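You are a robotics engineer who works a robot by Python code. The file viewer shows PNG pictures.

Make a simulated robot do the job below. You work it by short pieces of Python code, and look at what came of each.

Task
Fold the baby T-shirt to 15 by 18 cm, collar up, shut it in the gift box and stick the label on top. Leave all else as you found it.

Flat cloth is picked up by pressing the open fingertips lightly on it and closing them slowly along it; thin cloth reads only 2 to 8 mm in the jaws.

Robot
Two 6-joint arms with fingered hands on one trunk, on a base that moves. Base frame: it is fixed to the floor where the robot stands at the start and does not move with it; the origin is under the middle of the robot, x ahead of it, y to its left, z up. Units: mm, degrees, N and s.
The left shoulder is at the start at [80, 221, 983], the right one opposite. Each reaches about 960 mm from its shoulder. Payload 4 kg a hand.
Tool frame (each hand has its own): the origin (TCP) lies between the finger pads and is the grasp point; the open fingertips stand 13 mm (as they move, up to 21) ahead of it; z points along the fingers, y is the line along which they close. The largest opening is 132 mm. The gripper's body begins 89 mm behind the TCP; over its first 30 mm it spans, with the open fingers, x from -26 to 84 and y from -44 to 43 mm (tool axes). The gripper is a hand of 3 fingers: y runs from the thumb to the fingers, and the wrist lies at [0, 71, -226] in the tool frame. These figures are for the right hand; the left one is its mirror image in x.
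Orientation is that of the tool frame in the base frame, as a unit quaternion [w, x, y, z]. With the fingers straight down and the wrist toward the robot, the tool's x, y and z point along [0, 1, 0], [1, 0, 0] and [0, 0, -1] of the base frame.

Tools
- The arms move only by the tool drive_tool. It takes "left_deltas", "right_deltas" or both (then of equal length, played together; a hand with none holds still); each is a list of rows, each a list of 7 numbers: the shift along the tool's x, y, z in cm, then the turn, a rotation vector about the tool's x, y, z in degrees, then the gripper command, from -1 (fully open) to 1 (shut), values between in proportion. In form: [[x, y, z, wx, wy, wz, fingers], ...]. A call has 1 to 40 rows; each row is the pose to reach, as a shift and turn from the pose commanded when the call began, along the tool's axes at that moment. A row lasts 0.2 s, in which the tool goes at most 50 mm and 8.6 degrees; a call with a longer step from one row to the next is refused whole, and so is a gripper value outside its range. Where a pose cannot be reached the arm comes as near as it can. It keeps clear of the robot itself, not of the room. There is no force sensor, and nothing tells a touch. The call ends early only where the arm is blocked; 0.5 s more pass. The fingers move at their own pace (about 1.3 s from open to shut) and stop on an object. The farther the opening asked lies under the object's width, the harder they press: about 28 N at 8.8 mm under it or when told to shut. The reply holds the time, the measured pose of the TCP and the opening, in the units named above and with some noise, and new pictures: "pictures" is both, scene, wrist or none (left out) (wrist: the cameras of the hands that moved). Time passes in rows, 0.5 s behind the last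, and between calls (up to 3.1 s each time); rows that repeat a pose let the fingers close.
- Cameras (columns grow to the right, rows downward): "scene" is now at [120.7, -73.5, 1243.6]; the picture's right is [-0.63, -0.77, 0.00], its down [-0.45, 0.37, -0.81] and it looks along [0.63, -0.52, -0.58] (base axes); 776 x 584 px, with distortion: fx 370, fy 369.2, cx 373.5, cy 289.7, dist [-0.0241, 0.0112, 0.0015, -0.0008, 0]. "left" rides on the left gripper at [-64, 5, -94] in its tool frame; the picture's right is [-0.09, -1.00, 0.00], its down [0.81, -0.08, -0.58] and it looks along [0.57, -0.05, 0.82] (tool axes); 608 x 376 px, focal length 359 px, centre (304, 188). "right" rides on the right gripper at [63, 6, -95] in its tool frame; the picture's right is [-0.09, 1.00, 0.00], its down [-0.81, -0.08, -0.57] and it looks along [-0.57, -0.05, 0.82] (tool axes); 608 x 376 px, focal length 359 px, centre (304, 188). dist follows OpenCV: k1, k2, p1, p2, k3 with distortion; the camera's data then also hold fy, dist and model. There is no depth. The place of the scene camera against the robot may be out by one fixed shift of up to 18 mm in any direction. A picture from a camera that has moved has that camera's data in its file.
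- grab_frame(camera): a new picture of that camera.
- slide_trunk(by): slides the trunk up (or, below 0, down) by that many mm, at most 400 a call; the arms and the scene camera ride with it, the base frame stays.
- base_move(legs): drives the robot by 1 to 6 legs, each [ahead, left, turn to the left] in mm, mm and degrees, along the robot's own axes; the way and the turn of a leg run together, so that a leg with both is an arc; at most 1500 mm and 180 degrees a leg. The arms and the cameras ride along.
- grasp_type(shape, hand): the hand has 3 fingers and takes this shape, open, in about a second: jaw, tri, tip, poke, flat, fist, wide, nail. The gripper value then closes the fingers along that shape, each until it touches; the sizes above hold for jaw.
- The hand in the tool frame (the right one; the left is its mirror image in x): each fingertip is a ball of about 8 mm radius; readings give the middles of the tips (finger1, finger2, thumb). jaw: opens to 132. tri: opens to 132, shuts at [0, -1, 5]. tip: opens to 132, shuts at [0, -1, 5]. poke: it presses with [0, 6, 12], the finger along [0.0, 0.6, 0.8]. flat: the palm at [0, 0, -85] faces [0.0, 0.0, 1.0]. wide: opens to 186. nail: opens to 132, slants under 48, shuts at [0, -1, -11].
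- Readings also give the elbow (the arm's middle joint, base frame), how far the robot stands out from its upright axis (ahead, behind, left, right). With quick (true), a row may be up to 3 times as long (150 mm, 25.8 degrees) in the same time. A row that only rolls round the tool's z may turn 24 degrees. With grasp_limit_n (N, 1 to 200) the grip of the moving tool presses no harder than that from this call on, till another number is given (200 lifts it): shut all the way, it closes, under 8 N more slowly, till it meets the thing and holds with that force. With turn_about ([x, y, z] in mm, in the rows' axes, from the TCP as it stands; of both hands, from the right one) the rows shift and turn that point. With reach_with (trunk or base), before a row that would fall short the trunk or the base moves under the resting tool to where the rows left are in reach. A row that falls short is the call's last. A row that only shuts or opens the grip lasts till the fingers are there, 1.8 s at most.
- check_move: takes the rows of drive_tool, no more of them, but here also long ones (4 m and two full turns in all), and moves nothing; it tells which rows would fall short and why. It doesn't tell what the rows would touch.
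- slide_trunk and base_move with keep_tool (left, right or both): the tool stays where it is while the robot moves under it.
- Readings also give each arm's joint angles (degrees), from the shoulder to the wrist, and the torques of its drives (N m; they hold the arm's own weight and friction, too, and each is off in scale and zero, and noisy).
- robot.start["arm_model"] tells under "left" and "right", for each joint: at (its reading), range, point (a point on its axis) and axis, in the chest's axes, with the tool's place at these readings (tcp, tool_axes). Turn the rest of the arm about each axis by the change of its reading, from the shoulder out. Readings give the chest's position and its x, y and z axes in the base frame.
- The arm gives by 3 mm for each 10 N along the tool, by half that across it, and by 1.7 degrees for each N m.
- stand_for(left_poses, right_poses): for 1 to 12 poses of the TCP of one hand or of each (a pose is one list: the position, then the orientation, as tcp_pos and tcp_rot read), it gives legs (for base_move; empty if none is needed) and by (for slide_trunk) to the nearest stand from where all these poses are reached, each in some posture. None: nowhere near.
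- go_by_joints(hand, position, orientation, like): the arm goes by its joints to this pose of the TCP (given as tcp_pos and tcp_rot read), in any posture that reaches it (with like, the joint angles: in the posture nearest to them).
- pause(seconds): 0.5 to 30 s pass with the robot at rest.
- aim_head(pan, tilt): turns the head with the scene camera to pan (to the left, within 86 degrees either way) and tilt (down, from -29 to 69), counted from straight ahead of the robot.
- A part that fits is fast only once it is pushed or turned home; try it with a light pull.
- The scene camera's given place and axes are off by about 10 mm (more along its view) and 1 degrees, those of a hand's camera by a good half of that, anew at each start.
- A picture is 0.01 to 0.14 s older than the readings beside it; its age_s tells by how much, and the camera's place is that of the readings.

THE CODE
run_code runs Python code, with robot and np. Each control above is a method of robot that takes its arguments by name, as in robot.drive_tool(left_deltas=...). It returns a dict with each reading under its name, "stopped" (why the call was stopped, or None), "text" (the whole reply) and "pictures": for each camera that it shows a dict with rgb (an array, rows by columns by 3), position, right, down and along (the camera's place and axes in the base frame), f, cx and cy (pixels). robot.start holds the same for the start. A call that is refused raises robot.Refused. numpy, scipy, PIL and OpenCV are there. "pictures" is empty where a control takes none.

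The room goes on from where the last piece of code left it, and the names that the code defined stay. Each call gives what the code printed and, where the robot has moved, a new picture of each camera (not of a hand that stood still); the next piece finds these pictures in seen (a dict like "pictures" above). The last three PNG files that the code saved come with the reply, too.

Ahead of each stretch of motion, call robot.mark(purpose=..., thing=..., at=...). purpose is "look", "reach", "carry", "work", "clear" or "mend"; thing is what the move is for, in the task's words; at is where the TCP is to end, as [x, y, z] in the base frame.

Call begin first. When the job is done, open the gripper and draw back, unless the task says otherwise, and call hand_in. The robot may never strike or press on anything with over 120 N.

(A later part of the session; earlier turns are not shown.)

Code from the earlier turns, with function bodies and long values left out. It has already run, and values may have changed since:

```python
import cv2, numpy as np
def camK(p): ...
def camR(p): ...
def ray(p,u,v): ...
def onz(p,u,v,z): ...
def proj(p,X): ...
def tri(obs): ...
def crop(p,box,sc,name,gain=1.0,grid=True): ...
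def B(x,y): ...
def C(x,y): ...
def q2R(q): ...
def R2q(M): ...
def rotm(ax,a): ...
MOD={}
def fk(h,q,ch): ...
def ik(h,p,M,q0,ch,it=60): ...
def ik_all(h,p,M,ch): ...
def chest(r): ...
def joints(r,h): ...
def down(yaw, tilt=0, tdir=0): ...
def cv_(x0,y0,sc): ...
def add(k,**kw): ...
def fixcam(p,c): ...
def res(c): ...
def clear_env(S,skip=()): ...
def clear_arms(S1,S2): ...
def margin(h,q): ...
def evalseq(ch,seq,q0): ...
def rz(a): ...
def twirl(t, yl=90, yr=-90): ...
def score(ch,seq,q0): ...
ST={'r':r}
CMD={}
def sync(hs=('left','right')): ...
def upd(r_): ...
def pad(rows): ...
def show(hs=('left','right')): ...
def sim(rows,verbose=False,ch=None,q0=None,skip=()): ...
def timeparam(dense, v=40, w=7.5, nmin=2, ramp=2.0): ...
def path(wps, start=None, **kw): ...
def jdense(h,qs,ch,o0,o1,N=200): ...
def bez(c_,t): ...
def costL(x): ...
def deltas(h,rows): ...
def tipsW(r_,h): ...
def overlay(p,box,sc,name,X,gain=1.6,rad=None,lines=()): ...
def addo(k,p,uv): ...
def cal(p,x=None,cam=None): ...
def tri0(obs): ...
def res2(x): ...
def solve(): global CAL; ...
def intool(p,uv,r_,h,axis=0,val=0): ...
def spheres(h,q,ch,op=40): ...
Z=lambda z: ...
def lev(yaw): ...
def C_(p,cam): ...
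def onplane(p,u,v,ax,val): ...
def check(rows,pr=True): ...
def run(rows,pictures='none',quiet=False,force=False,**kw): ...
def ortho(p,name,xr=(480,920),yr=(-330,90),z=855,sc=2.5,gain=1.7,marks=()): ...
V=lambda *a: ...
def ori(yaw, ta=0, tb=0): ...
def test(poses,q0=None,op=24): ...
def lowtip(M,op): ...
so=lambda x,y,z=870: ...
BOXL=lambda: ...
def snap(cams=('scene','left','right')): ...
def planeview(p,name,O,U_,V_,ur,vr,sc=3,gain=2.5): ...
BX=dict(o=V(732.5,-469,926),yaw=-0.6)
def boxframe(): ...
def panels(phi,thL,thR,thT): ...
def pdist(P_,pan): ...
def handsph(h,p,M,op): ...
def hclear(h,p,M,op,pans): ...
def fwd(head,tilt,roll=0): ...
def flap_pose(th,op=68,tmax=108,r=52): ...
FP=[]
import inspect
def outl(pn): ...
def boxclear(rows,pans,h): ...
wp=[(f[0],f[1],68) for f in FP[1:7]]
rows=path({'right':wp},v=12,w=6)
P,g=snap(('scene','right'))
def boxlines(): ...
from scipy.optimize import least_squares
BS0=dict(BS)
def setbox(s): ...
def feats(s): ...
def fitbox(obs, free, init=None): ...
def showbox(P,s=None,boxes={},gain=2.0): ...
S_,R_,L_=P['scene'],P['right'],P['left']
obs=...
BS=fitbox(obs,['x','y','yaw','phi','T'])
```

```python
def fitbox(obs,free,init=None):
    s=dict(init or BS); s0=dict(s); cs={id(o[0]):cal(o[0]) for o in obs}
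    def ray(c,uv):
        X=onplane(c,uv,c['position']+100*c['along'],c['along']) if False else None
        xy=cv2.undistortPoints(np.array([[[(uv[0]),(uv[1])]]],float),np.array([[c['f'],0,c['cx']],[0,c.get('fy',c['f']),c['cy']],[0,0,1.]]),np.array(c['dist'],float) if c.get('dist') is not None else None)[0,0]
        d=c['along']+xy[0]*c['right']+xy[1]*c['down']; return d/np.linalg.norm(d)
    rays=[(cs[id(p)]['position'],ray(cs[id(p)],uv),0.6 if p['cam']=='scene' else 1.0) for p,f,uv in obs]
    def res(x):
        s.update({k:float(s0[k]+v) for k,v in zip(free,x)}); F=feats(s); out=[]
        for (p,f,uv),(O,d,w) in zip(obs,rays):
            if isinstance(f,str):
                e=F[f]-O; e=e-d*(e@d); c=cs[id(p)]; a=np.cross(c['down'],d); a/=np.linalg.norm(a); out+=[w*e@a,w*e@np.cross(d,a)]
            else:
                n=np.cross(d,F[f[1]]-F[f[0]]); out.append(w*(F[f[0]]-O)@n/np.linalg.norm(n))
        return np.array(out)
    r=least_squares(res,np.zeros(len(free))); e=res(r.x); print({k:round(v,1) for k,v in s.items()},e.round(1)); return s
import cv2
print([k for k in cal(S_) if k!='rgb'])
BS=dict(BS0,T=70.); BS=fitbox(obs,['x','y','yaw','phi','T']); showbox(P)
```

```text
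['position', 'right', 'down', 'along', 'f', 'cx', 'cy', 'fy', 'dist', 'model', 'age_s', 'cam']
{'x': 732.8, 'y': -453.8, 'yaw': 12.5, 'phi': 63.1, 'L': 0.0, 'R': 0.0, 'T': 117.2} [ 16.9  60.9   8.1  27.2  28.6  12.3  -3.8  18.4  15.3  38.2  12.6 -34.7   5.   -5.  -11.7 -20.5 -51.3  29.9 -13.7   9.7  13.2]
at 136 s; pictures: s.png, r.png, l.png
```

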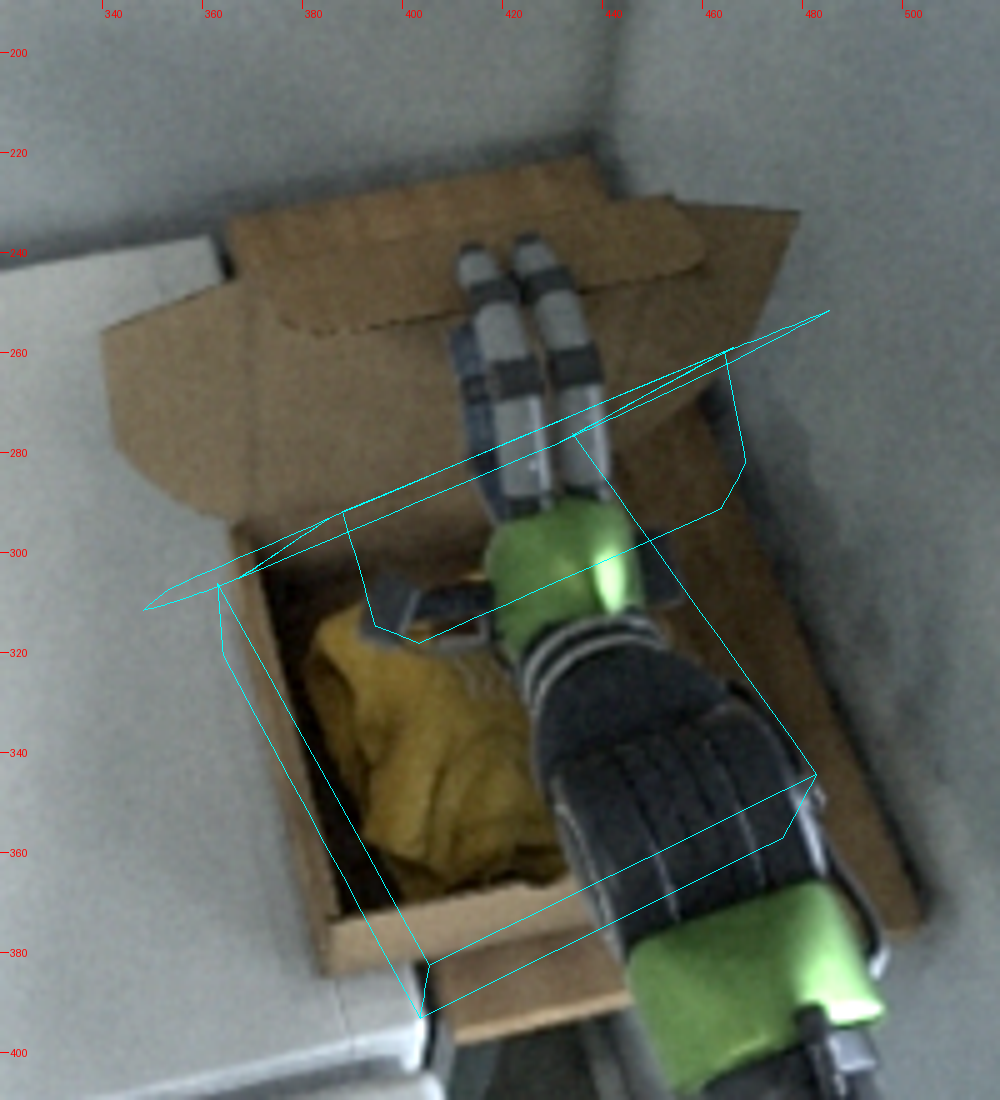

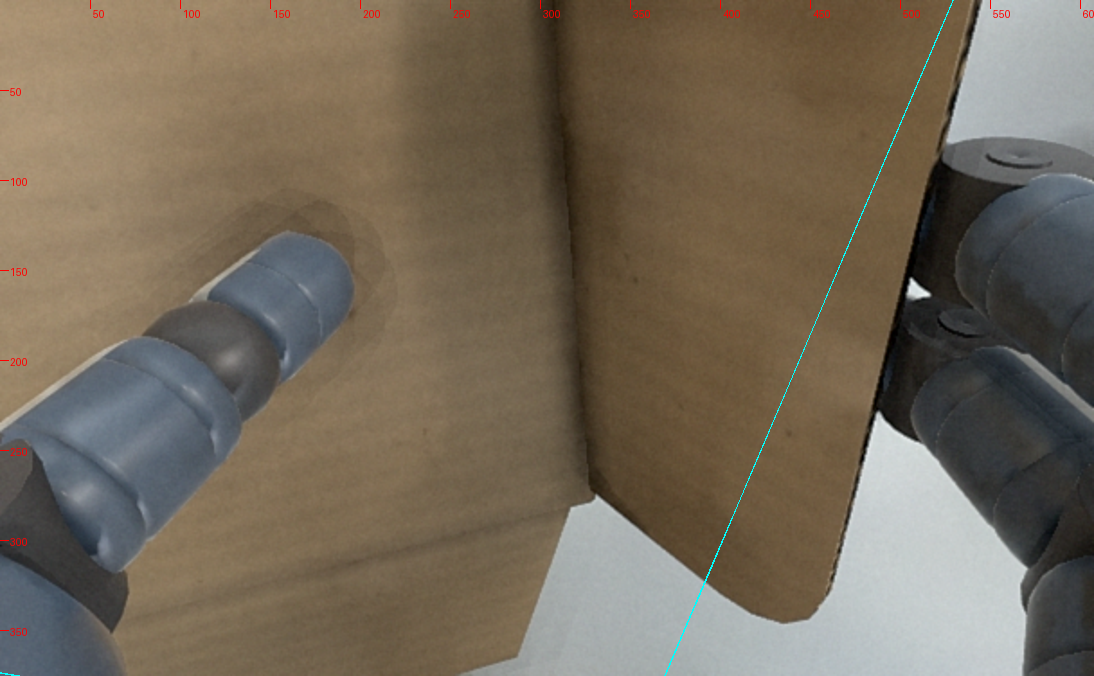

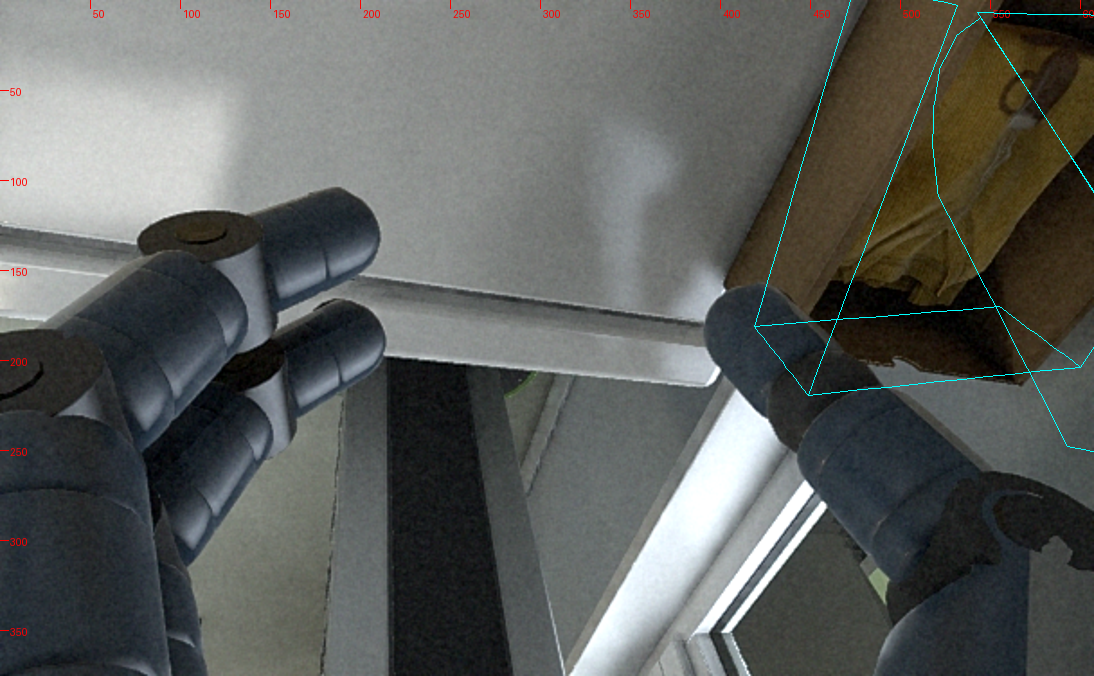

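```python
obs=[(S_,'Lt',(339.3,255.7)),(S_,'Rt',(479,231)),(S_,'flb',(383.5,384.3)),(S_,'blt',(365.6,294)),(S_,'cr',(453.5,228.3)),
 (R_,'cr',(331,275)),(R_,('Tl','Tr'),(541,0)),(R_,('Tl','Tr'),(470,295)),(R_,('cl','cr'),(314,50)),(R_,'Rt',(287,365)),(L_,'fri',(564,213)),(L_,('flb','blb'),(440,75)),(L_,('fli','fri'),(490,202))]
BS=dict(BS0,T=70.); BS=fitbox(obs,['x','y','yaw','phi','T']); showbox({'scene':S_,'right':R_})
```

```text
{'x': 742.5, 'y': -469.6, 'yaw': -2.1, 'phi': 86.0, 'L': 0.0, 'R': 0.0, 'T': 67.5} [-1.2  0.4  2.3  2.2 -0.3  1.  -0.4 -1.   1.9  0.7  1.5 -1.8 -0.2  0.2 -1.7  3.3 -2.9 -1.5 -0.8  2.6 -0.8]
at 136 s; pictures: s.png, r.png
```

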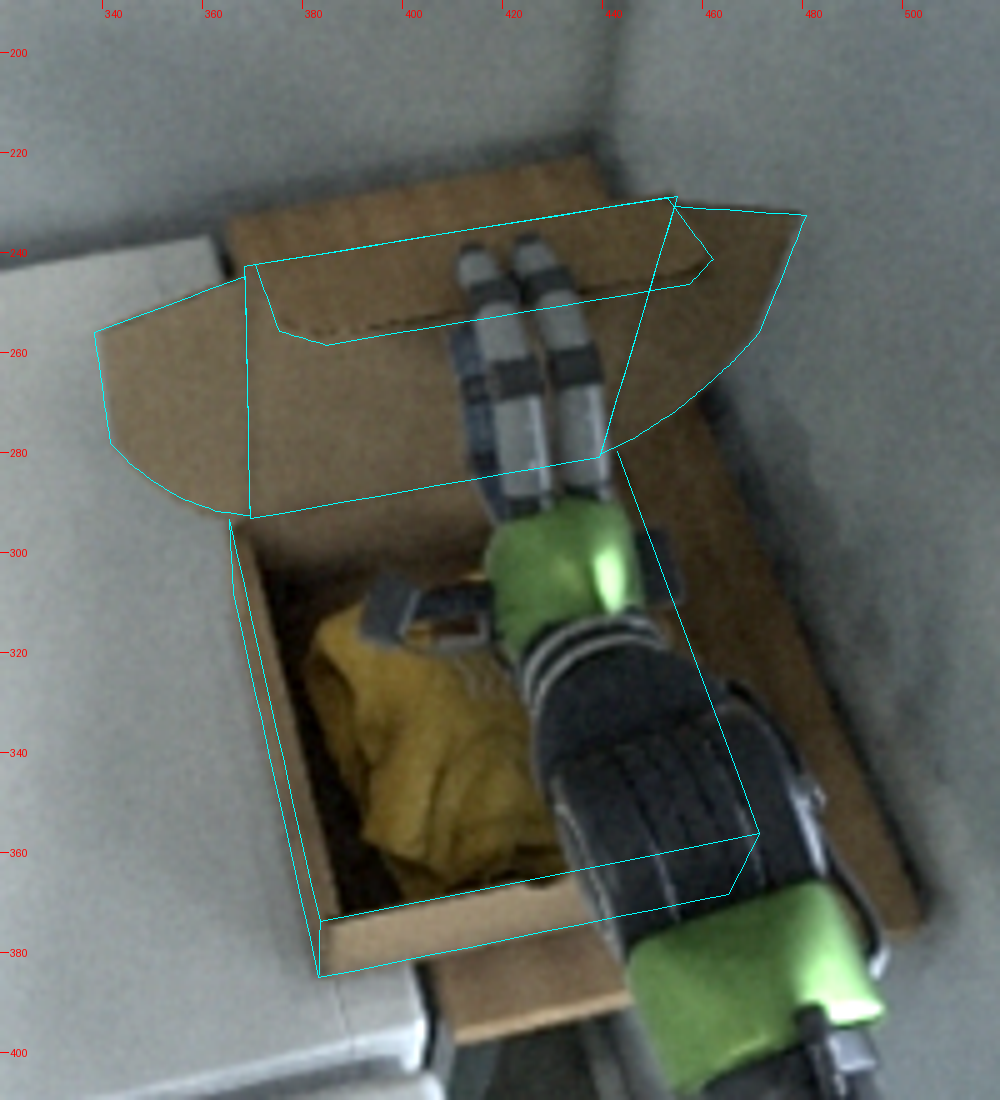

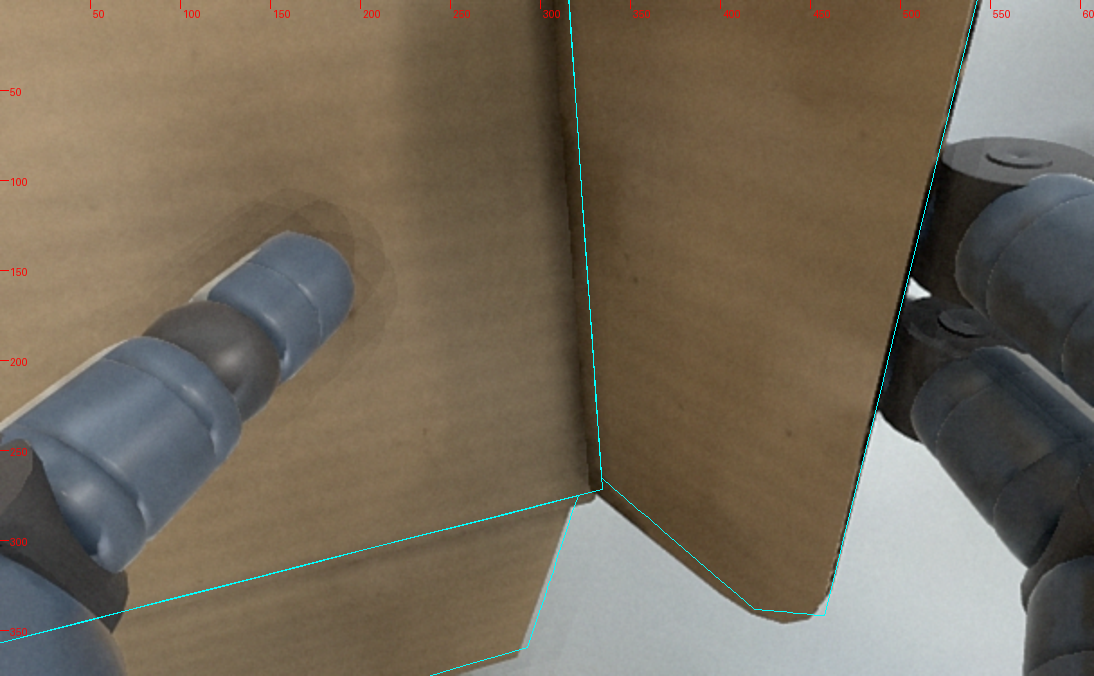

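```python
def flap_pose2(s,T,op=68,tilt=108,r=50,y=-474):
    s=dict(s,T=T); pans=setbox(s); O,a,b,_=pans['flap']; n=np.cross(b,a); 
    if n@(pans['lid'][1]*np.sin(np.radians(T))+V(1,0,0)*np.cos(np.radians(T)))<0: n=-n
    M=fwd(-0.6,tilt); d=op+16.6
    def mk(off):
        f=O+a*r+n*off; f[1]=y; return f-M@V(0,d/2,5)
    def g(off):
        S,N=handsph('right',mk(off),M,op); S=S[[k[0]=='f' for k in N]]; return (pdist(S[:,:3],pans['flap'])-S[:,3]).min()
    off=30.
    while g(off)>0: off-=0.25
    return mk(off),M,op
print(CMD['right'][0].round(1))
for T in (50,60,67.5,80,90,100,105):
    p,M,o=flap_pose2(BS,T,r=45); print(T,p.round(1),hclear('right',p,M,o,setbox(dict(BS,T=T))))
```

```text
[ 693.3 -474.1 1122.8]
50 [ 713.1 -474.1 1144.1] {'lid': (-7.8, 'thtip'), 'wL': (88.8, 'th_0'), 'wR': (78.1, 'th_0'), 'flap': (-0.1, 'f2_1'), 'wall': (133, 'brk')}
60 [ 702.4 -474.1 1133.2] {'lid': (1.1, 'thtip'), 'wL': (90.0, 'thtip'), 'wR': (79.1, 'thtip'), 'flap': (-0.1, 'f2_1'), 'wall': (133, 'brk')}
67.5 [ 697.  -474.1 1125. ] {'lid': (7.1, 'thtip'), 'wL': (91.0, 'thtip'), 'wR': (79.8, 'thtip'), 'flap': (-0.1, 'f1_1'), 'wall': (133, 'brk')}
80 [ 691.9 -474.1 1112.3] {'lid': (13.1, 'thtip'), 'wL': (91.3, 'f1tip'), 'wR': (79.7, 'f2tip'), 'flap': (-0.0, 'f1tip'), 'wall': (133, 'brk')}
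90 [ 690.2 -474.1 1104.5] {'lid': (15.4, 'thtip'), 'wL': (90.9, 'f1tip'), 'wR': (79.1, 'f2tip'), 'flap': (-0.0, 'f2tip'), 'wall': (133, 'brk')}
100 [ 689.9 -474.1 1096.5] {'lid': (16.2, 'thtip'), 'wL': (90.3, 'f1tip'), 'wR': (78.4, 'f2tip'), 'flap': (-0.1, 'f2tip'), 'wall': (133, 'brk')}
105 [ 690.2 -474.1 1092.5] {'lid': (16.2, 'thtip'), 'wL': (90.0, 'f1tip'), 'wR': (78.1, 'f2tip'), 'flap': (-0.2, 'f2tip'), 'wall': (133, 'brk')}
at 136 s; pictures: none, as the robot has not moved
```

```python
Mf=fwd(-0.6,108)
wp=[(V(691,-474.5,1111),Mf,68),(V(689,-474.5,1102),Mf,68),(V(689,-474.5,1091),Mf,68)]
rows=path({'right':wp},v=10,w=6)
robot.mark(purpose='work',thing='tuck flap of the gift box',at=[689,-474.5,1091])
r=run(rows)
P,g=snap(('scene','right'))
showbox(P,dict(BS,T=104))
```

```text
right [ 689.  -471.9 1093.6] off [0.  2.6 2.6] ang 0.3 w 68.7 q [ -4.2 -18.2 107.6 -10.6 -21.7  11.2] tq [0.03, 3.4, 6.38, -0.13, 0.27, 0.07]
t 137.3 chest [115.7, -263.3, 1500.9] stopped None
at 137 s; pictures: scene, right, s.png, r.png
```

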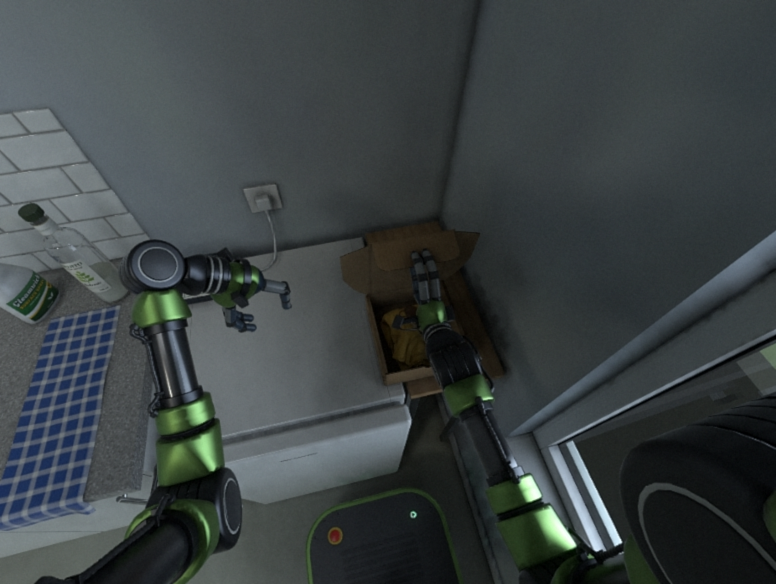

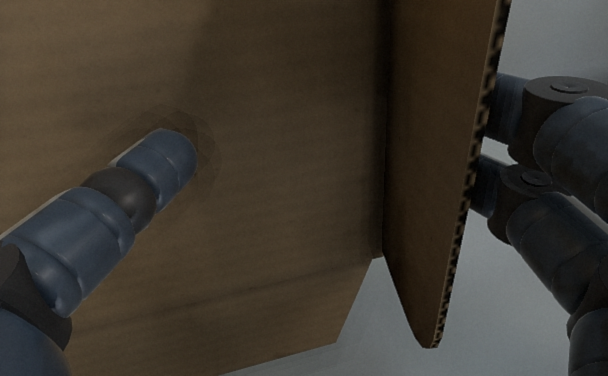

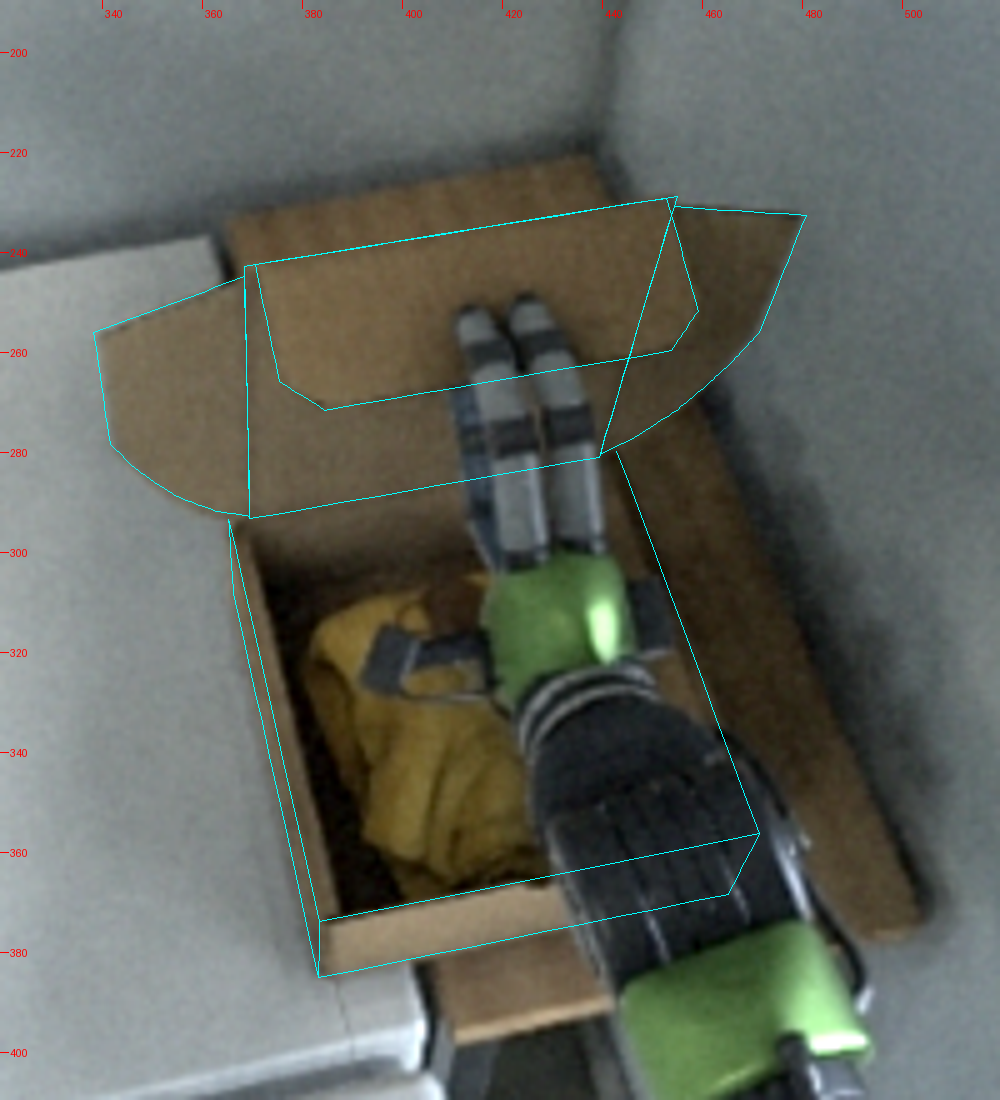

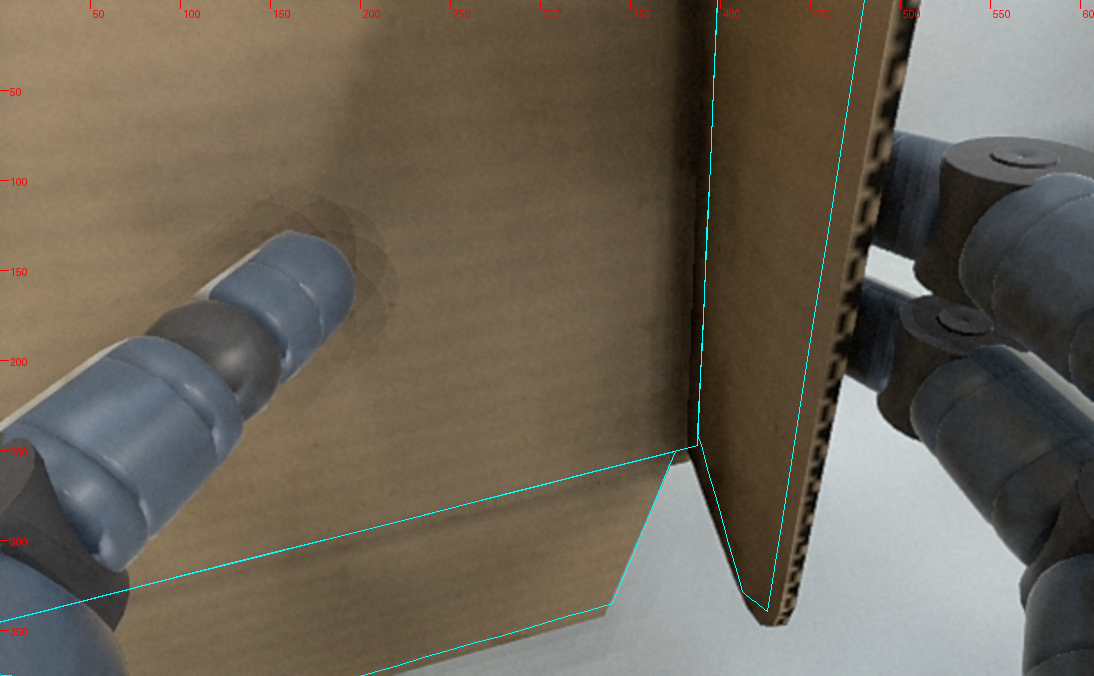

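```python
wp=[(V(690,-475,1108),Mf,68),(V(694,-478,1130),fwd(-0.6,104),68)]
rows=path({'right':wp},v=14,w=6)
robot.mark(purpose='clear',thing='tuck flap of the gift box',at=[694,-478,1130])
r=run(rows)
P,g=snap(('scene','right'))
showbox(P,dict(BS,T=70))
```

```text
right [ 694.3 -475.9 1130.6] off [0.3 2.1 0.6] ang 0.1 w 67.7 q [ -3.3 -17.8 116.4  -5.1 -34.8   5.6] tq [-0.42, 5.18, 8.29, -0.2, 0.97, 0.02]
t 138.9 chest [116.4, -263.6, 1500.8] stopped None
at 139 s; pictures: scene, right, s.png, r.png
```

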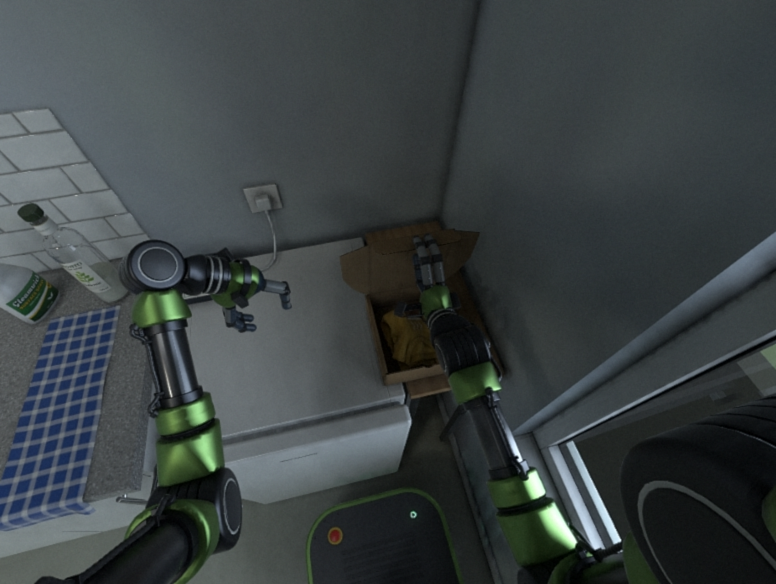

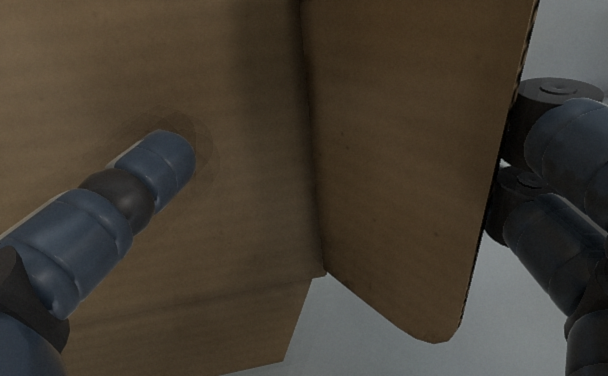

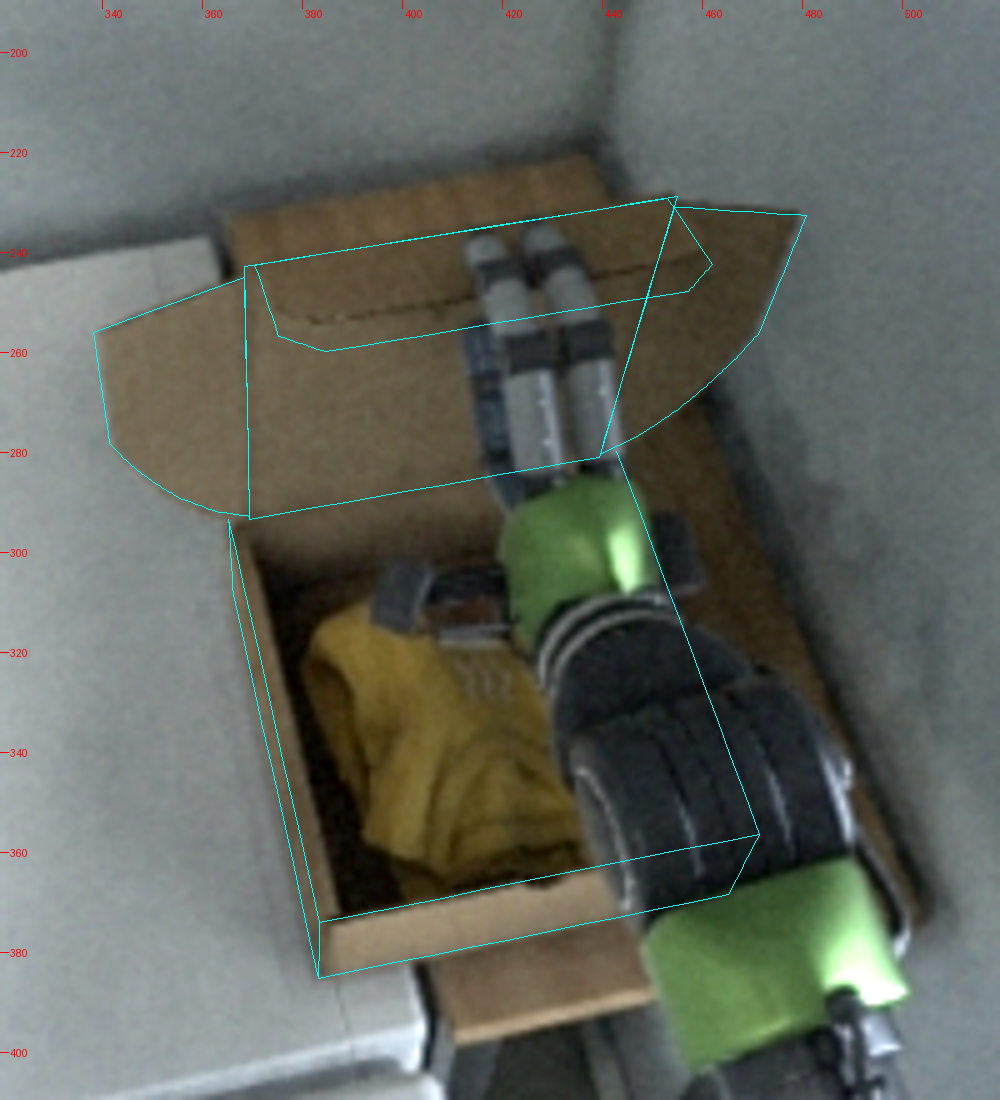

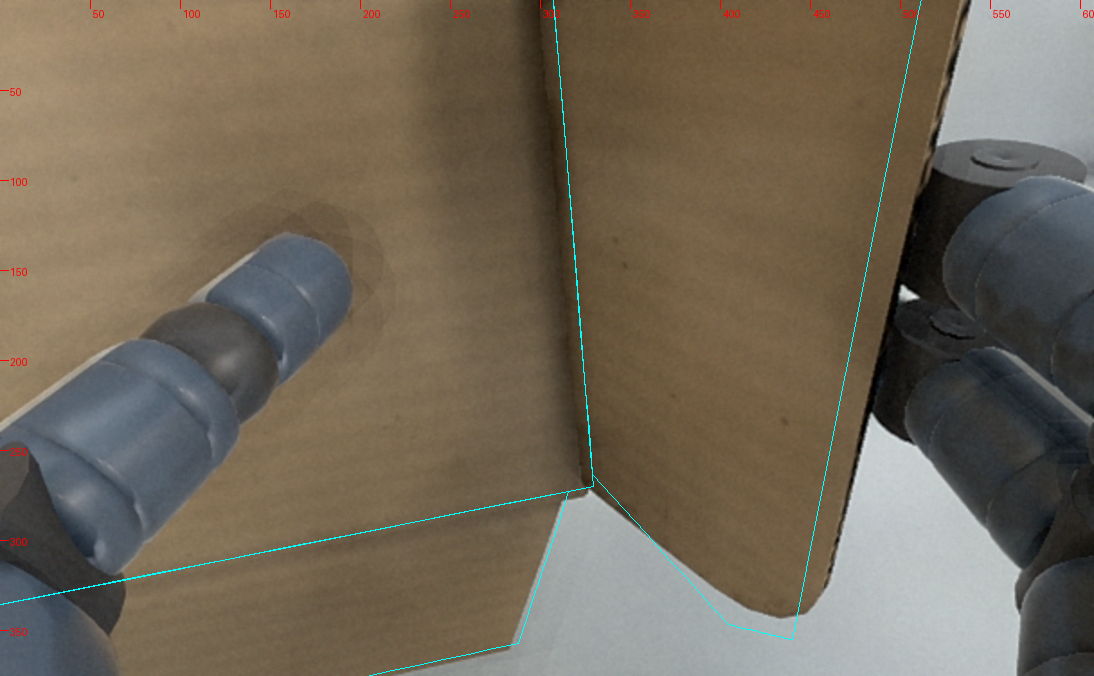

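```python
S_,R_=P['scene'],P['right']
obs=[(S_,'Lt',(339.3,255.7)),(S_,'Rt',(478.6,231)),(S_,'flb',(383.5,384.3)),(S_,'blt',(365.6,294)),
 (R_,'cr',(327,273)),(R_,('Tl','Tr'),(536,0)),(R_,('Tl','Tr'),(468,290)),(R_,('cl','cr'),(306,50)),(R_,'Rt',(283,361)),(S_,('Tl','Tr'),(395,252.4))]
BS=fitbox(obs,['x','y','yaw','phi','T'],dict(BS,T=60.))
print(hclear('right',*CMD['right'],68,setbox(BS)))
print([ (j['range']) for j in robot.start['arm_model']['right']['joints']] if 'joints' in robot.start['arm_model']['right'] else robot.start['arm_model']['right'])
print(tipsW(ST['r'],'right'))
```

```text
{'x': 743.3, 'y': -471.0, 'yaw': -2.2, 'phi': 86.0, 'L': 0.0, 'R': 0.0, 'T': 61.0} [-0.6 -0.2  3.3  1.7  0.2  0.5  0.2 -1.5  1.  -1.4 -0.4 -0.4 -1.4  2.7 -2.2  0.5]
{'lid': (13.5, 'thtip'), 'wL': (94.9, 'thtip'), 'wR': (78.5, 'thtip'), 'flap': (-0.9, 'f1_1'), 'wall': (129, 'brk')}
{'at': [30.89, 76.57, 0.0, 130.99, 21.37, 115.08, -15.2], 'range': [[-107.0, 107.0], [-66.0, 124.0], [0.0, 0.0], [2.0, 147.0], [-164.0, 164.0], [-115.0, 115.0], [-172.0, 172.0]], 'point': [[78.3, -220.1, 104.0], [78.5, -220.2, 0.4], [172.4, -276.4, -25.5], [399.1, -412.0, -49.1], [384.3, -403.2, 65.4], [291.7, -347.8, 271.4], [246.8, -347.9, 217.7]], 'axis': [[0.0016, -0.0006, -1.0], [-0.5134, -0.8582, -0.0003], [0.0, 0.0, 0.0], [-0.5134, -0.8582, -0.0003], [-0.3985, 0.2381, 0.8857], [-0.2011, -0.9649, 0.1689], [-0.6415, -0.0006, -0.7671]], 'slides': [False, False, False, False, False, False, False], 'tcp': [221.3, -348.0, 45.7], 'tool_axes': [[0.0, 1.0, -0.0008], [1.0, 0.0, 0.0017], [0.0017, -0.0008, -1.0]]}
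[[ 689.8 -463.6 1171.4]
 [ 689.  -487.9 1172.9]
 [ 708.8 -476.4 1089.1]]
at 139 s; pictures: none, as the robot has not moved
```

```python
from scipy.optimize import minimize
ch=chest(ST['r'])
def pcoord(pan,x):
    O,a,b,_=pan; d=x-O; return d@a,d@b
def outn(pn,k,s):
    # outward normal of a panel
    es=pn['lid'][1]; ey=pn['lid'][2]; en=np.cross(es,ey); en=en if en[0]*np.sin(np.radians(s['phi']))+en[2]*np.cos(np.radians(s['phi']))<0 else -en   # inward
    if k=='lid': return -en
    if k=='flap': t=np.radians(s['T']); return -en*np.cos(t)+es*np.sin(t)
    t=np.radians(s['L' if k=='wL' else 'R']); return -en*np.cos(t)+(1 if k=='wL' else -1)*ey*np.sin(t)
TH=1.5
def wing_res(h,x,op,s,qg,Ts,brace,tgt,other=None):
    p=x[:3]; M=fwd(*x[3:6]); k='wR' if h=='right' else 'wL'; pn=setbox(s); S,N=handsph(h,p,M,op); N=np.array(N); out=[]
    n=outn(pn,k,s); tips=S[[i for i,nm in enumerate(N) if nm in('f1tip','f2tip')],:3]; d=(tips-pn[k][0])@n-8-TH
    i=tgt['fi']; out.append(2*d[i]); out.append(2*min(0,d[1-i]))
    u,w=pcoord(pn[k],tips[i]); out+=[0.5*min(0,w-tgt['wmin']),0.8*max(0,w-58),0.8*max(0,u-(208-22*w/65-7)),0.05*(u-tgt['s'])]
    th=S[N=='thtip',:3][0]; dl=-(th-pn['lid'][0])@outn(pn,'lid',s)-8-TH; ut,wt=pcoord(pn['lid'],th)
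    out+=[brace*dl,2*min(0,dl),0.8*max(0,abs(wt)-76),0.03*brace*(ut-u-tgt['ds'])]
    rest=~np.isin(N,['f1tip','f2tip','thtip']); near=np.isin(N,['f1_0','f2_0','th_0'])
    for kk in('lid','wL','wR'):
        dd=pdist(S[:,:3],pn[kk])-S[:,3]-np.where(near,0.5,4); out+=list(0.8*np.minimum(0,dd[rest]))
    for T in Ts:
        pf=setbox(dict(s,T=T))['flap']; out+=list(0.5*np.minimum(0,pdist(S[:,:3],pf)-S[:,3]-5))
    q,e=ik(h,p,M,qg,ch,it=25); A=spheres(h,q,ch,op); rg=MOD[h]['rng']
    out+=[0.5*max(0,e-0.3)]+list(0.5*np.minimum(0,np.minimum(q-rg[:,0],rg[:,1]-q)-6))+[0.3*min(0,abs(q[4])-18)]+list(0.5*np.minimum(0,A[:,1]-A[:,3]+662-14))
    if other is not None:
        D=(np.linalg.norm(A[:,None,:3]-other[None,:,:3],axis=2)-A[:,None,3]-other[None,:,3]).min(1); out+=list(0.5*np.minimum(0,D-16))
    return np.array(out),q,dict(fs=(round(u),round(w)),th=(round(ut),round(wt),round(dl,1)),d=d.round(1))
def wing_seq(h,x0,op,q0,ths,tgt,Ts=(35,48,61),others=None,s0=None,wr=0.06):
    x=np.array(x0,float); qg=q0; res=[]
    for j,th in enumerate(ths):
        s=dict(s0 or BS,L=th,R=th); br=1.5 if th<=60 else 0.05; xp=x.copy()
        f=lambda dx:np.r_[wing_res(h,xp+dx,op,s,qg,Ts,br,tgt,others[j] if others else None)[0],(0.01 if j==0 else 0.02)*dx[:3],(0.02 if j==0 else wr)*dx[3:]]
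        r=least_squares(f,np.zeros(6),diff_step=None,max_nfev=40,jac=lambda dx:np.array([(f(dx+0.2*e)-f(dx-0.2*e))/0.4 for e in np.eye(6)]).T); x=xp+r.x
        o,qg,info=wing_res(h,x,op,s,qg,Ts,br,tgt); A=spheres(h,qg,ch,op)
        print(th,x.round(),'q',qg.round(),info,'cost',round(float(r.cost),1),clear_env(A,('back','boxL','boxR'))); res.append((x.copy(),qg,A))
    return res
import time; t0=time.time()
qR,_=ik('right',V(727,-578,1075),fwd(-10,60,45),np.array([-3,5,110,0,-90,45.]),ch); print(qR.round(),_, fwd(-10,60,45)[:,1].round(2))
WR=wing_seq('right',[727,-580,1078,-10,60,45],68,qR,[0,15,30,45,60,75,92],dict(fi=0,wmin=42,s=178,ds=0)); print(time.time()-t0)
```

```text
[ 17.   1. 112.  31. -88.  29.] 0.0001471981532885247 [ 0.2 -0.8  0.6]
0 [ 724. -575. 1086.   -5.   76.   35.] q [ 18.  -5. 113.  32. -75.   8.] {'fs': (198, 27), 'th': (126, -80, np.float64(-0.2)), 'd': array([ 2.9, -2.6])} cost 118.0 (10, 'fore-rwall')
15 [ 717. -577. 1087.   -9.   80.   42.] q [ 18.  -8. 113.  36. -66.  10.] {'fs': (199, 33), 'th': (130, -79, np.float64(0.4)), 'd': array([ 0.9, -0.3])} cost 79.8 (16, 'fore-rwall')
30 [ 714. -576. 1085.   -8.   88.   41.] q [ 19. -10. 110.  43. -57.  -1.] {'fs': (199, 32), 'th': (128, -79, np.float64(0.7)), 'd': array([0.9, 6.9])} cost 68.2 (14, 'fore-rwall')
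45 [ 708. -576. 1080.   -9.   99.   47.] q [ 20. -12. 103.  63. -46. -20.] {'fs': (194, 41), 'th': (127, -76, np.float64(0.4)), 'd': array([ 0.9, 12.2])} cost 28.2 (14, 'fore-rwall')
60 [ 704. -565. 1082.  -19.   96.   54.] q [ 12. -15. 106.  54. -32.   0.] {'fs': (193, 39), 'th': (133, -64, np.float64(0.4)), 'd': array([ 0.9, 11.3])} cost 23.2 (44, 'finger-rwall')
75 [ 689. -553. 1077.   -5.   96.   58.] q [ 21. -14. 105.  71. -53. -17.] {'fs': (187, 42), 'th': (132, -48, np.float64(23.5)), 'd': array([ 0.1, 12.5])} cost 1.4 (14, 'fore-rwall')
92 [ 694. -542. 1069.  -14.  103.   58.] q [ 12. -15.  99.  82. -32. -30.] {'fs': (179, 42), 'th': (124, -40, np.float64(11.3)), 'd': array([ 0. , 13.4])} cost 0.4 (61, 'fore-rwall')
2.986593246459961
at 139 s; pictures: none, as the robot has not moved
```

```python
for op in (30,45,60):
  for fi in (0,1):
    for (hd,tl,ro) in ((-10,55,30),(-15,45,55),(-20,35,60)):
        M=fwd(hd,tl,ro); p=V(742,-610,1100)-M@V(12 if fi==0 else -12,op/2+8.3,5)
        q,_=ik('right',p,M,np.array([-3,5,110,0,-90,45.]),ch)
        print(op,fi,end=' '); wing_seq('right',[*p,hd,tl,ro],op,q,[0],dict(fi=fi,wmin=42,s=178,ds=0))
```

```text
30 0 0 [ 723. -570. 1106.   -3.   65.   33.] q [ 17.   2. 117.  27. -94.  14.] {'fs': (201, 9), 'th': (161, -86, np.float64(-0.6)), 'd': array([ 3.4, -3.3])} cost 245.7 (8, 'fore-rwall')
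30 0 0 [ 723. -570. 1106.   -3.   65.   33.] q [ 17.   2. 117.  27. -94.  14.] {'fs': (201, 9), 'th': (161, -86, np.float64(-0.6)), 'd': array([ 3.5, -3.3])} cost 245.8 (8, 'fore-rwall')
30 0 0 [ 723. -570. 1106.   -3.   65.   33.] q [ 17.   2. 117.  27. -94.  14.] {'fs': (201, 9), 'th': (161, -86, np.float64(-0.6)), 'd': array([ 3.5, -3.3])} cost 246.0 (8, 'fore-rwall')
30 1 0 [ 726. -566. 1114.   -7.   48.   38.] q [  15.   12.  113.   27. -112.   33.] {'fs': (193, 27), 'th': (173, -81, np.float64(-0.4)), 'd': array([11.6, -0.5])} cost 40.2 (12, 'fore-rwall')
30 1 0 [ 726. -566. 1114.   -7.   48.   38.] q [  15.   12.  113.   27. -112.   33.] {'fs': (193, 27), 'th': (173, -81, np.float64(-0.4)), 'd': array([11.6, -0.5])} cost 40.3 (12, 'fore-rwall')
30 1 0 [ 726. -566. 1114.   -7.   48.   38.] q [  15.   12.  113.   27. -112.   33.] {'fs': (193, 27), 'th': (173, -81, np.float64(-0.4)), 'd': array([11.6, -0.5])} cost 40.4 (12, 'fore-rwall')
45 0 0 [ 723. -572. 1098.   -4.   71.   35.] q [ 18.  -2. 116.  30. -84.  12.] {'fs': (200, 17), 'th': (148, -83, np.float64(-0.5)), 'd': array([ 3.2, -3. ])} cost 178.5 (8, 'fore-rwall')
45 0 0 [ 722. -572. 1097.   -6.   70.   40.] q [ 18.  -2. 116.  32. -83.  16.] {'fs': (198, 21), 'th': (148, -82, np.float64(-0.7)), 'd': array([ 2.1, -5.4])} cost 190.6 (9, 'fore-rwall')
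45 0 0 [ 722. -572. 1097.   -6.   70.   40.] q [ 18.  -2. 116.  32. -83.  16.] {'fs': (198, 21), 'th': (148, -82, np.float64(-0.7)), 'd': array([ 2.1, -5.4])} cost 190.8 (9, 'fore-rwall')
45 1 0 [ 726. -568. 1109.   -7.   56.   42.] q [  16.    6.  116.   29. -101.   31.] {'fs': (192, 35), 'th': (162, -77, np.float64(-0.1)), 'd': array([11.3, -0.1])} cost 18.1 (11, 'fore-rwall')
45 1 0 [ 726. -569. 1111.   -9.   51.   44.] q [  15.    9.  115.   30. -105.   37.] {'fs': (192, 37), 'th': (165, -76, np.float64(-0.0)), 'd': array([13.1, -0.2])} cost 15.9 (11, 'fore-rwall')
45 1 0 [ 726. -569. 1111.   -9.   51.   44.] q [  15.    9.  115.   30. -105.   37.] {'fs': (192, 37), 'th': (165, -76, np.float64(-0.0)), 'd': array([13.1, -0.1])} cost 16.0 (11, 'fore-rwall')
60 0 0 [ 723. -574. 1090.   -5.   74.   36.] q [ 18.  -4. 114.  31. -78.  10.] {'fs': (199, 24), 'th': (134, -81, np.float64(-0.3)), 'd': array([ 3. , -2.8])} cost 133.9 (9, 'fore-rwall')
60 0 0 [ 723. -575. 1088.   -7.   73.   40.] q [ 18.  -4. 114.  33. -77.  14.] {'fs': (196, 28), 'th': (134, -80, np.float64(-0.5)), 'd': array([ 2., -5.])} cost 142.1 (10, 'fore-rwall')
60 0 0 [ 723. -575. 1088.   -7.   73.   40.] q [ 18.  -4. 114.  33. -77.  14.] {'fs': (196, 28), 'th': (134, -80, np.float64(-0.5)), 'd': array([ 2., -5.])} cost 142.3 (10, 'fore-rwall')
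60 1 0 [ 725. -568. 1100.   -6.   67.   40.] q [ 17.  -1. 116.  31. -86.  19.] {'fs': (192, 39), 'th': (146, -72, np.float64(0.0)), 'd': array([8.2, 0.2])} cost 17.6 (12, 'fore-rwall')
60 1 0 [ 727. -563. 1109.   -8.   53.   50.] q [ 16.   6. 115.  33. -99.  40.] {'fs': (192, 38), 'th': (161, -62, np.float64(0.0)), 'd': array([13.5, -0. ])} cost 16.8 (11, 'fore-rwall')
60 1 0 [ 726. -564. 1106.   -7.   59.   48.] q [ 16.   3. 116.  33. -94.  33.] {'fs': (192, 38), 'th': (157, -64, np.float64(-0.0)), 'd': array([11.6,  0.1])} cost 16.6 (12, 'fore-rwall')
at 139 s; pictures: none, as the robot has not moved
```

```python
crop(P['scene'],(420,200,560,400),5,'s.png',2.2)
cs=cal(P['scene'])
for uv in ((438,222),(463,272),(503,372),(490,345)): print(uv,onz(cs,uv,850).round())
src=inspect.getsource(wing_res).replace("A[:,1]-A[:,3]+662-14","A[:,1]-A[:,3]+662-WM")
WM=24; exec(src)
for op in (48,56):
    M=fwd(-14,48,48); p=V(742,-603,1110)-M@V(-12,op/2+8.3,5); q,_=ik('right',p,M,np.array([-3,5,110,0,-90,45.]),ch)
    print(op); WR=wing_seq('right',[*p,-14,48,48],op,q,[0,15,30,45,60,75,92],dict(fi=1,wmin=42,s=178,ds=0))
```

```text
Traceback (most recent call last):
  File "code87", line 3, in <module>
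    for uv in ((438,222),(463,272),(503,372),(490,345)): print(uv,onz(cs,uv,850).round())
                                                                  ~~~^^^^^^^^^^^
TypeError: onz() missing 1 required positional argument: 'z'
at 139 s; pictures: s.png
```

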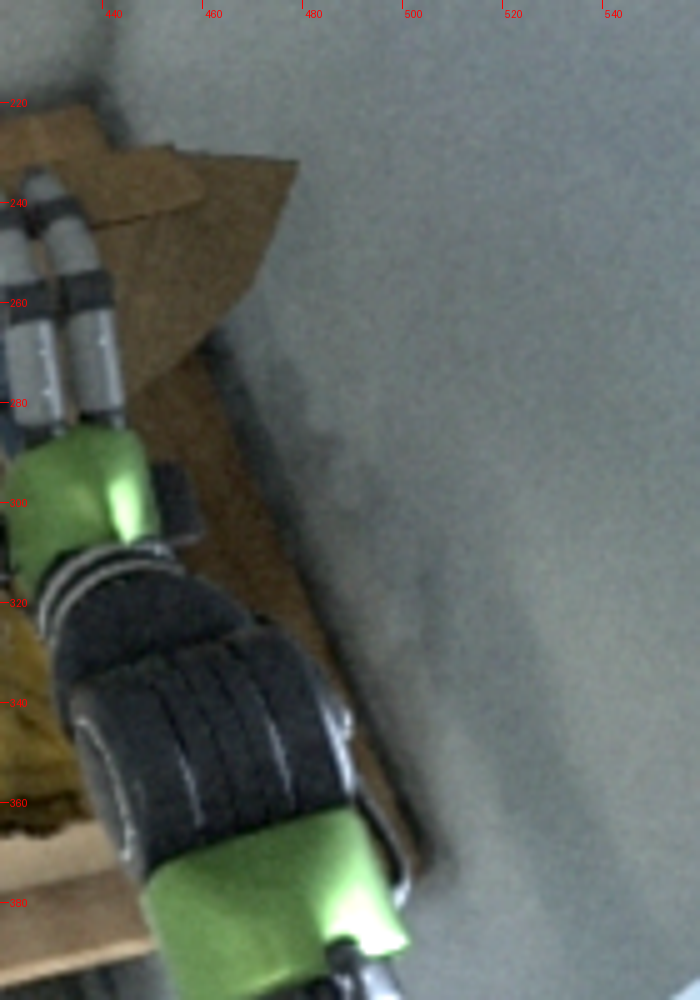

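```python
for uv in ((437,221),(460,272),(503,371),(489,338)): print(uv,onz(cs,*uv,850).round())
src=inspect.getsource(wing_res).replace("A[:,1]-A[:,3]+662-14","A[:,1]-A[:,3]+662-WM")
WM=24; exec(src)
for op in (48,56):
    M=fwd(-14,48,48); p=V(742,-603,1110)-M@V(-12,op/2+8.3,5); q,_=ik('right',p,M,np.array([-3,5,110,0,-90,45.]),ch)
    print(op); WR=wing_seq('right',[*p,-14,48,48],op,q,[0,15,30,45,60,75,92],dict(fi=1,wmin=42,s=178,ds=0))
```

```text
(437, 221) [1011. -660.  850.]
(460, 272) [ 802. -658.  850.]
(503, 371) [ 493. -653.  850.]
(489, 338) [ 584. -655.  850.]
48
0 [ 726. -567. 1111.  -11.   52.   42.] q [  14.    8.  115.   28. -104.   38.] {'fs': (194, 35), 'th': (164, -73, np.float64(-0.0)), 'd': array([12.9, -0.4])} cost 26.1 (20, 'fore-rwall')
15 [ 722. -570. 1109.  -15.   52.   50.] q [ 14.   6. 117.  30. -97.  47.] {'fs': (190, 40), 'th': (165, -74, np.float64(-0.0)), 'd': array([11.6,  0.1])} cost 8.2 (23, 'fore-rwall')
30 [ 717. -569. 1112.  -18.   49.   61.] q [ 14.   5. 118.  33. -94.  60.] {'fs': (187, 42), 'th': (171, -70, np.float64(0.1)), 'd': array([11.8,  0.3])} cost 2.2 (24, 'fore-rwall')
45 [ 712. -566. 1112.  -23.   46.   67.] q [ 12.   4. 119.  31. -89.  71.] {'fs': (186, 42), 'th': (175, -66, np.float64(0.1)), 'd': array([11.1,  0.2])} cost 1.0 (37, 'fore-rwall')
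60 [ 708. -560. 1112.  -27.   49.   72.] q [ 10.   1. 122.  27. -81.  77.] {'fs': (185, 42), 'th': (177, -61, np.float64(0.0)), 'd': array([8.7, 0.2])} cost 0.5 (52, 'finger-rwall')
75 [ 704. -551. 1108.  -29.   48.   74.] q [  7.  -0. 122.  25. -78.  82.] {'fs': (180, 42), 'th': (174, -53, np.float64(3.0)), 'd': array([5.6, 0. ])} cost 0.1 (61, 'finger-rwall')
92 [ 702. -540. 1107.  -32.   48.   76.] q [  4.  -1. 122.  21. -74.  89.] {'fs': (178, 42), 'th': (174, -43, np.float64(2.6)), 'd': array([2.2, 0. ])} cost 0.1 (73, 'finger-rwall')
56
0 [ 726. -563. 1110.  -10.   53.   46.] q [  14.    7.  116.   30. -100.   39.] {'fs': (194, 36), 'th': (162, -65, np.float64(-0.0)), 'd': array([13.2, -0.3])} cost 26.0 (20, 'fore-rwall')
15 [ 722. -567. 1109.  -14.   53.   53.] q [ 14.   5. 117.  31. -95.  48.] {'fs': (190, 40), 'th': (163, -66, np.float64(0.0)), 'd': array([12. ,  0.2])} cost 8.4 (23, 'fore-rwall')
30 [ 717. -566. 1111.  -17.   47.   63.] q [ 14.   6. 118.  34. -94.  62.] {'fs': (188, 42), 'th': (171, -62, np.float64(0.1)), 'd': array([12.4,  0.3])} cost 2.6 (24, 'fore-rwall')
45 [ 712. -562. 1113.  -22.   47.   69.] q [ 12.   4. 120.  32. -89.  71.] {'fs': (187, 42), 'th': (175, -58, np.float64(0.1)), 'd': array([11. ,  0.3])} cost 1.1 (37, 'fore-rwall')
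60 [ 708. -556. 1113.  -25.   49.   73.] q [ 10.   0. 122.  29. -81.  76.] {'fs': (185, 42), 'th': (177, -53, np.float64(0.0)), 'd': array([8.5, 0.2])} cost 0.5 (52, 'finger-rwall')
75 [ 704. -547. 1109.  -27.   48.   75.] q [  8.  -1. 122.  27. -78.  81.] {'fs': (181, 42), 'th': (174, -45, np.float64(2.7)), 'd': array([5.4, 0. ])} cost 0.1 (61, 'finger-rwall')
92 [ 702. -536. 1107.  -29.   48.   77.] q [  5.  -2. 123.  24. -74.  87.] {'fs': (178, 42), 'th': (173, -34, np.float64(2.3)), 'd': array([1.7, 0. ])} cost 0.1 (74, 'finger-rwall')
at 139 s; pictures: none, as the robot has not moved
```

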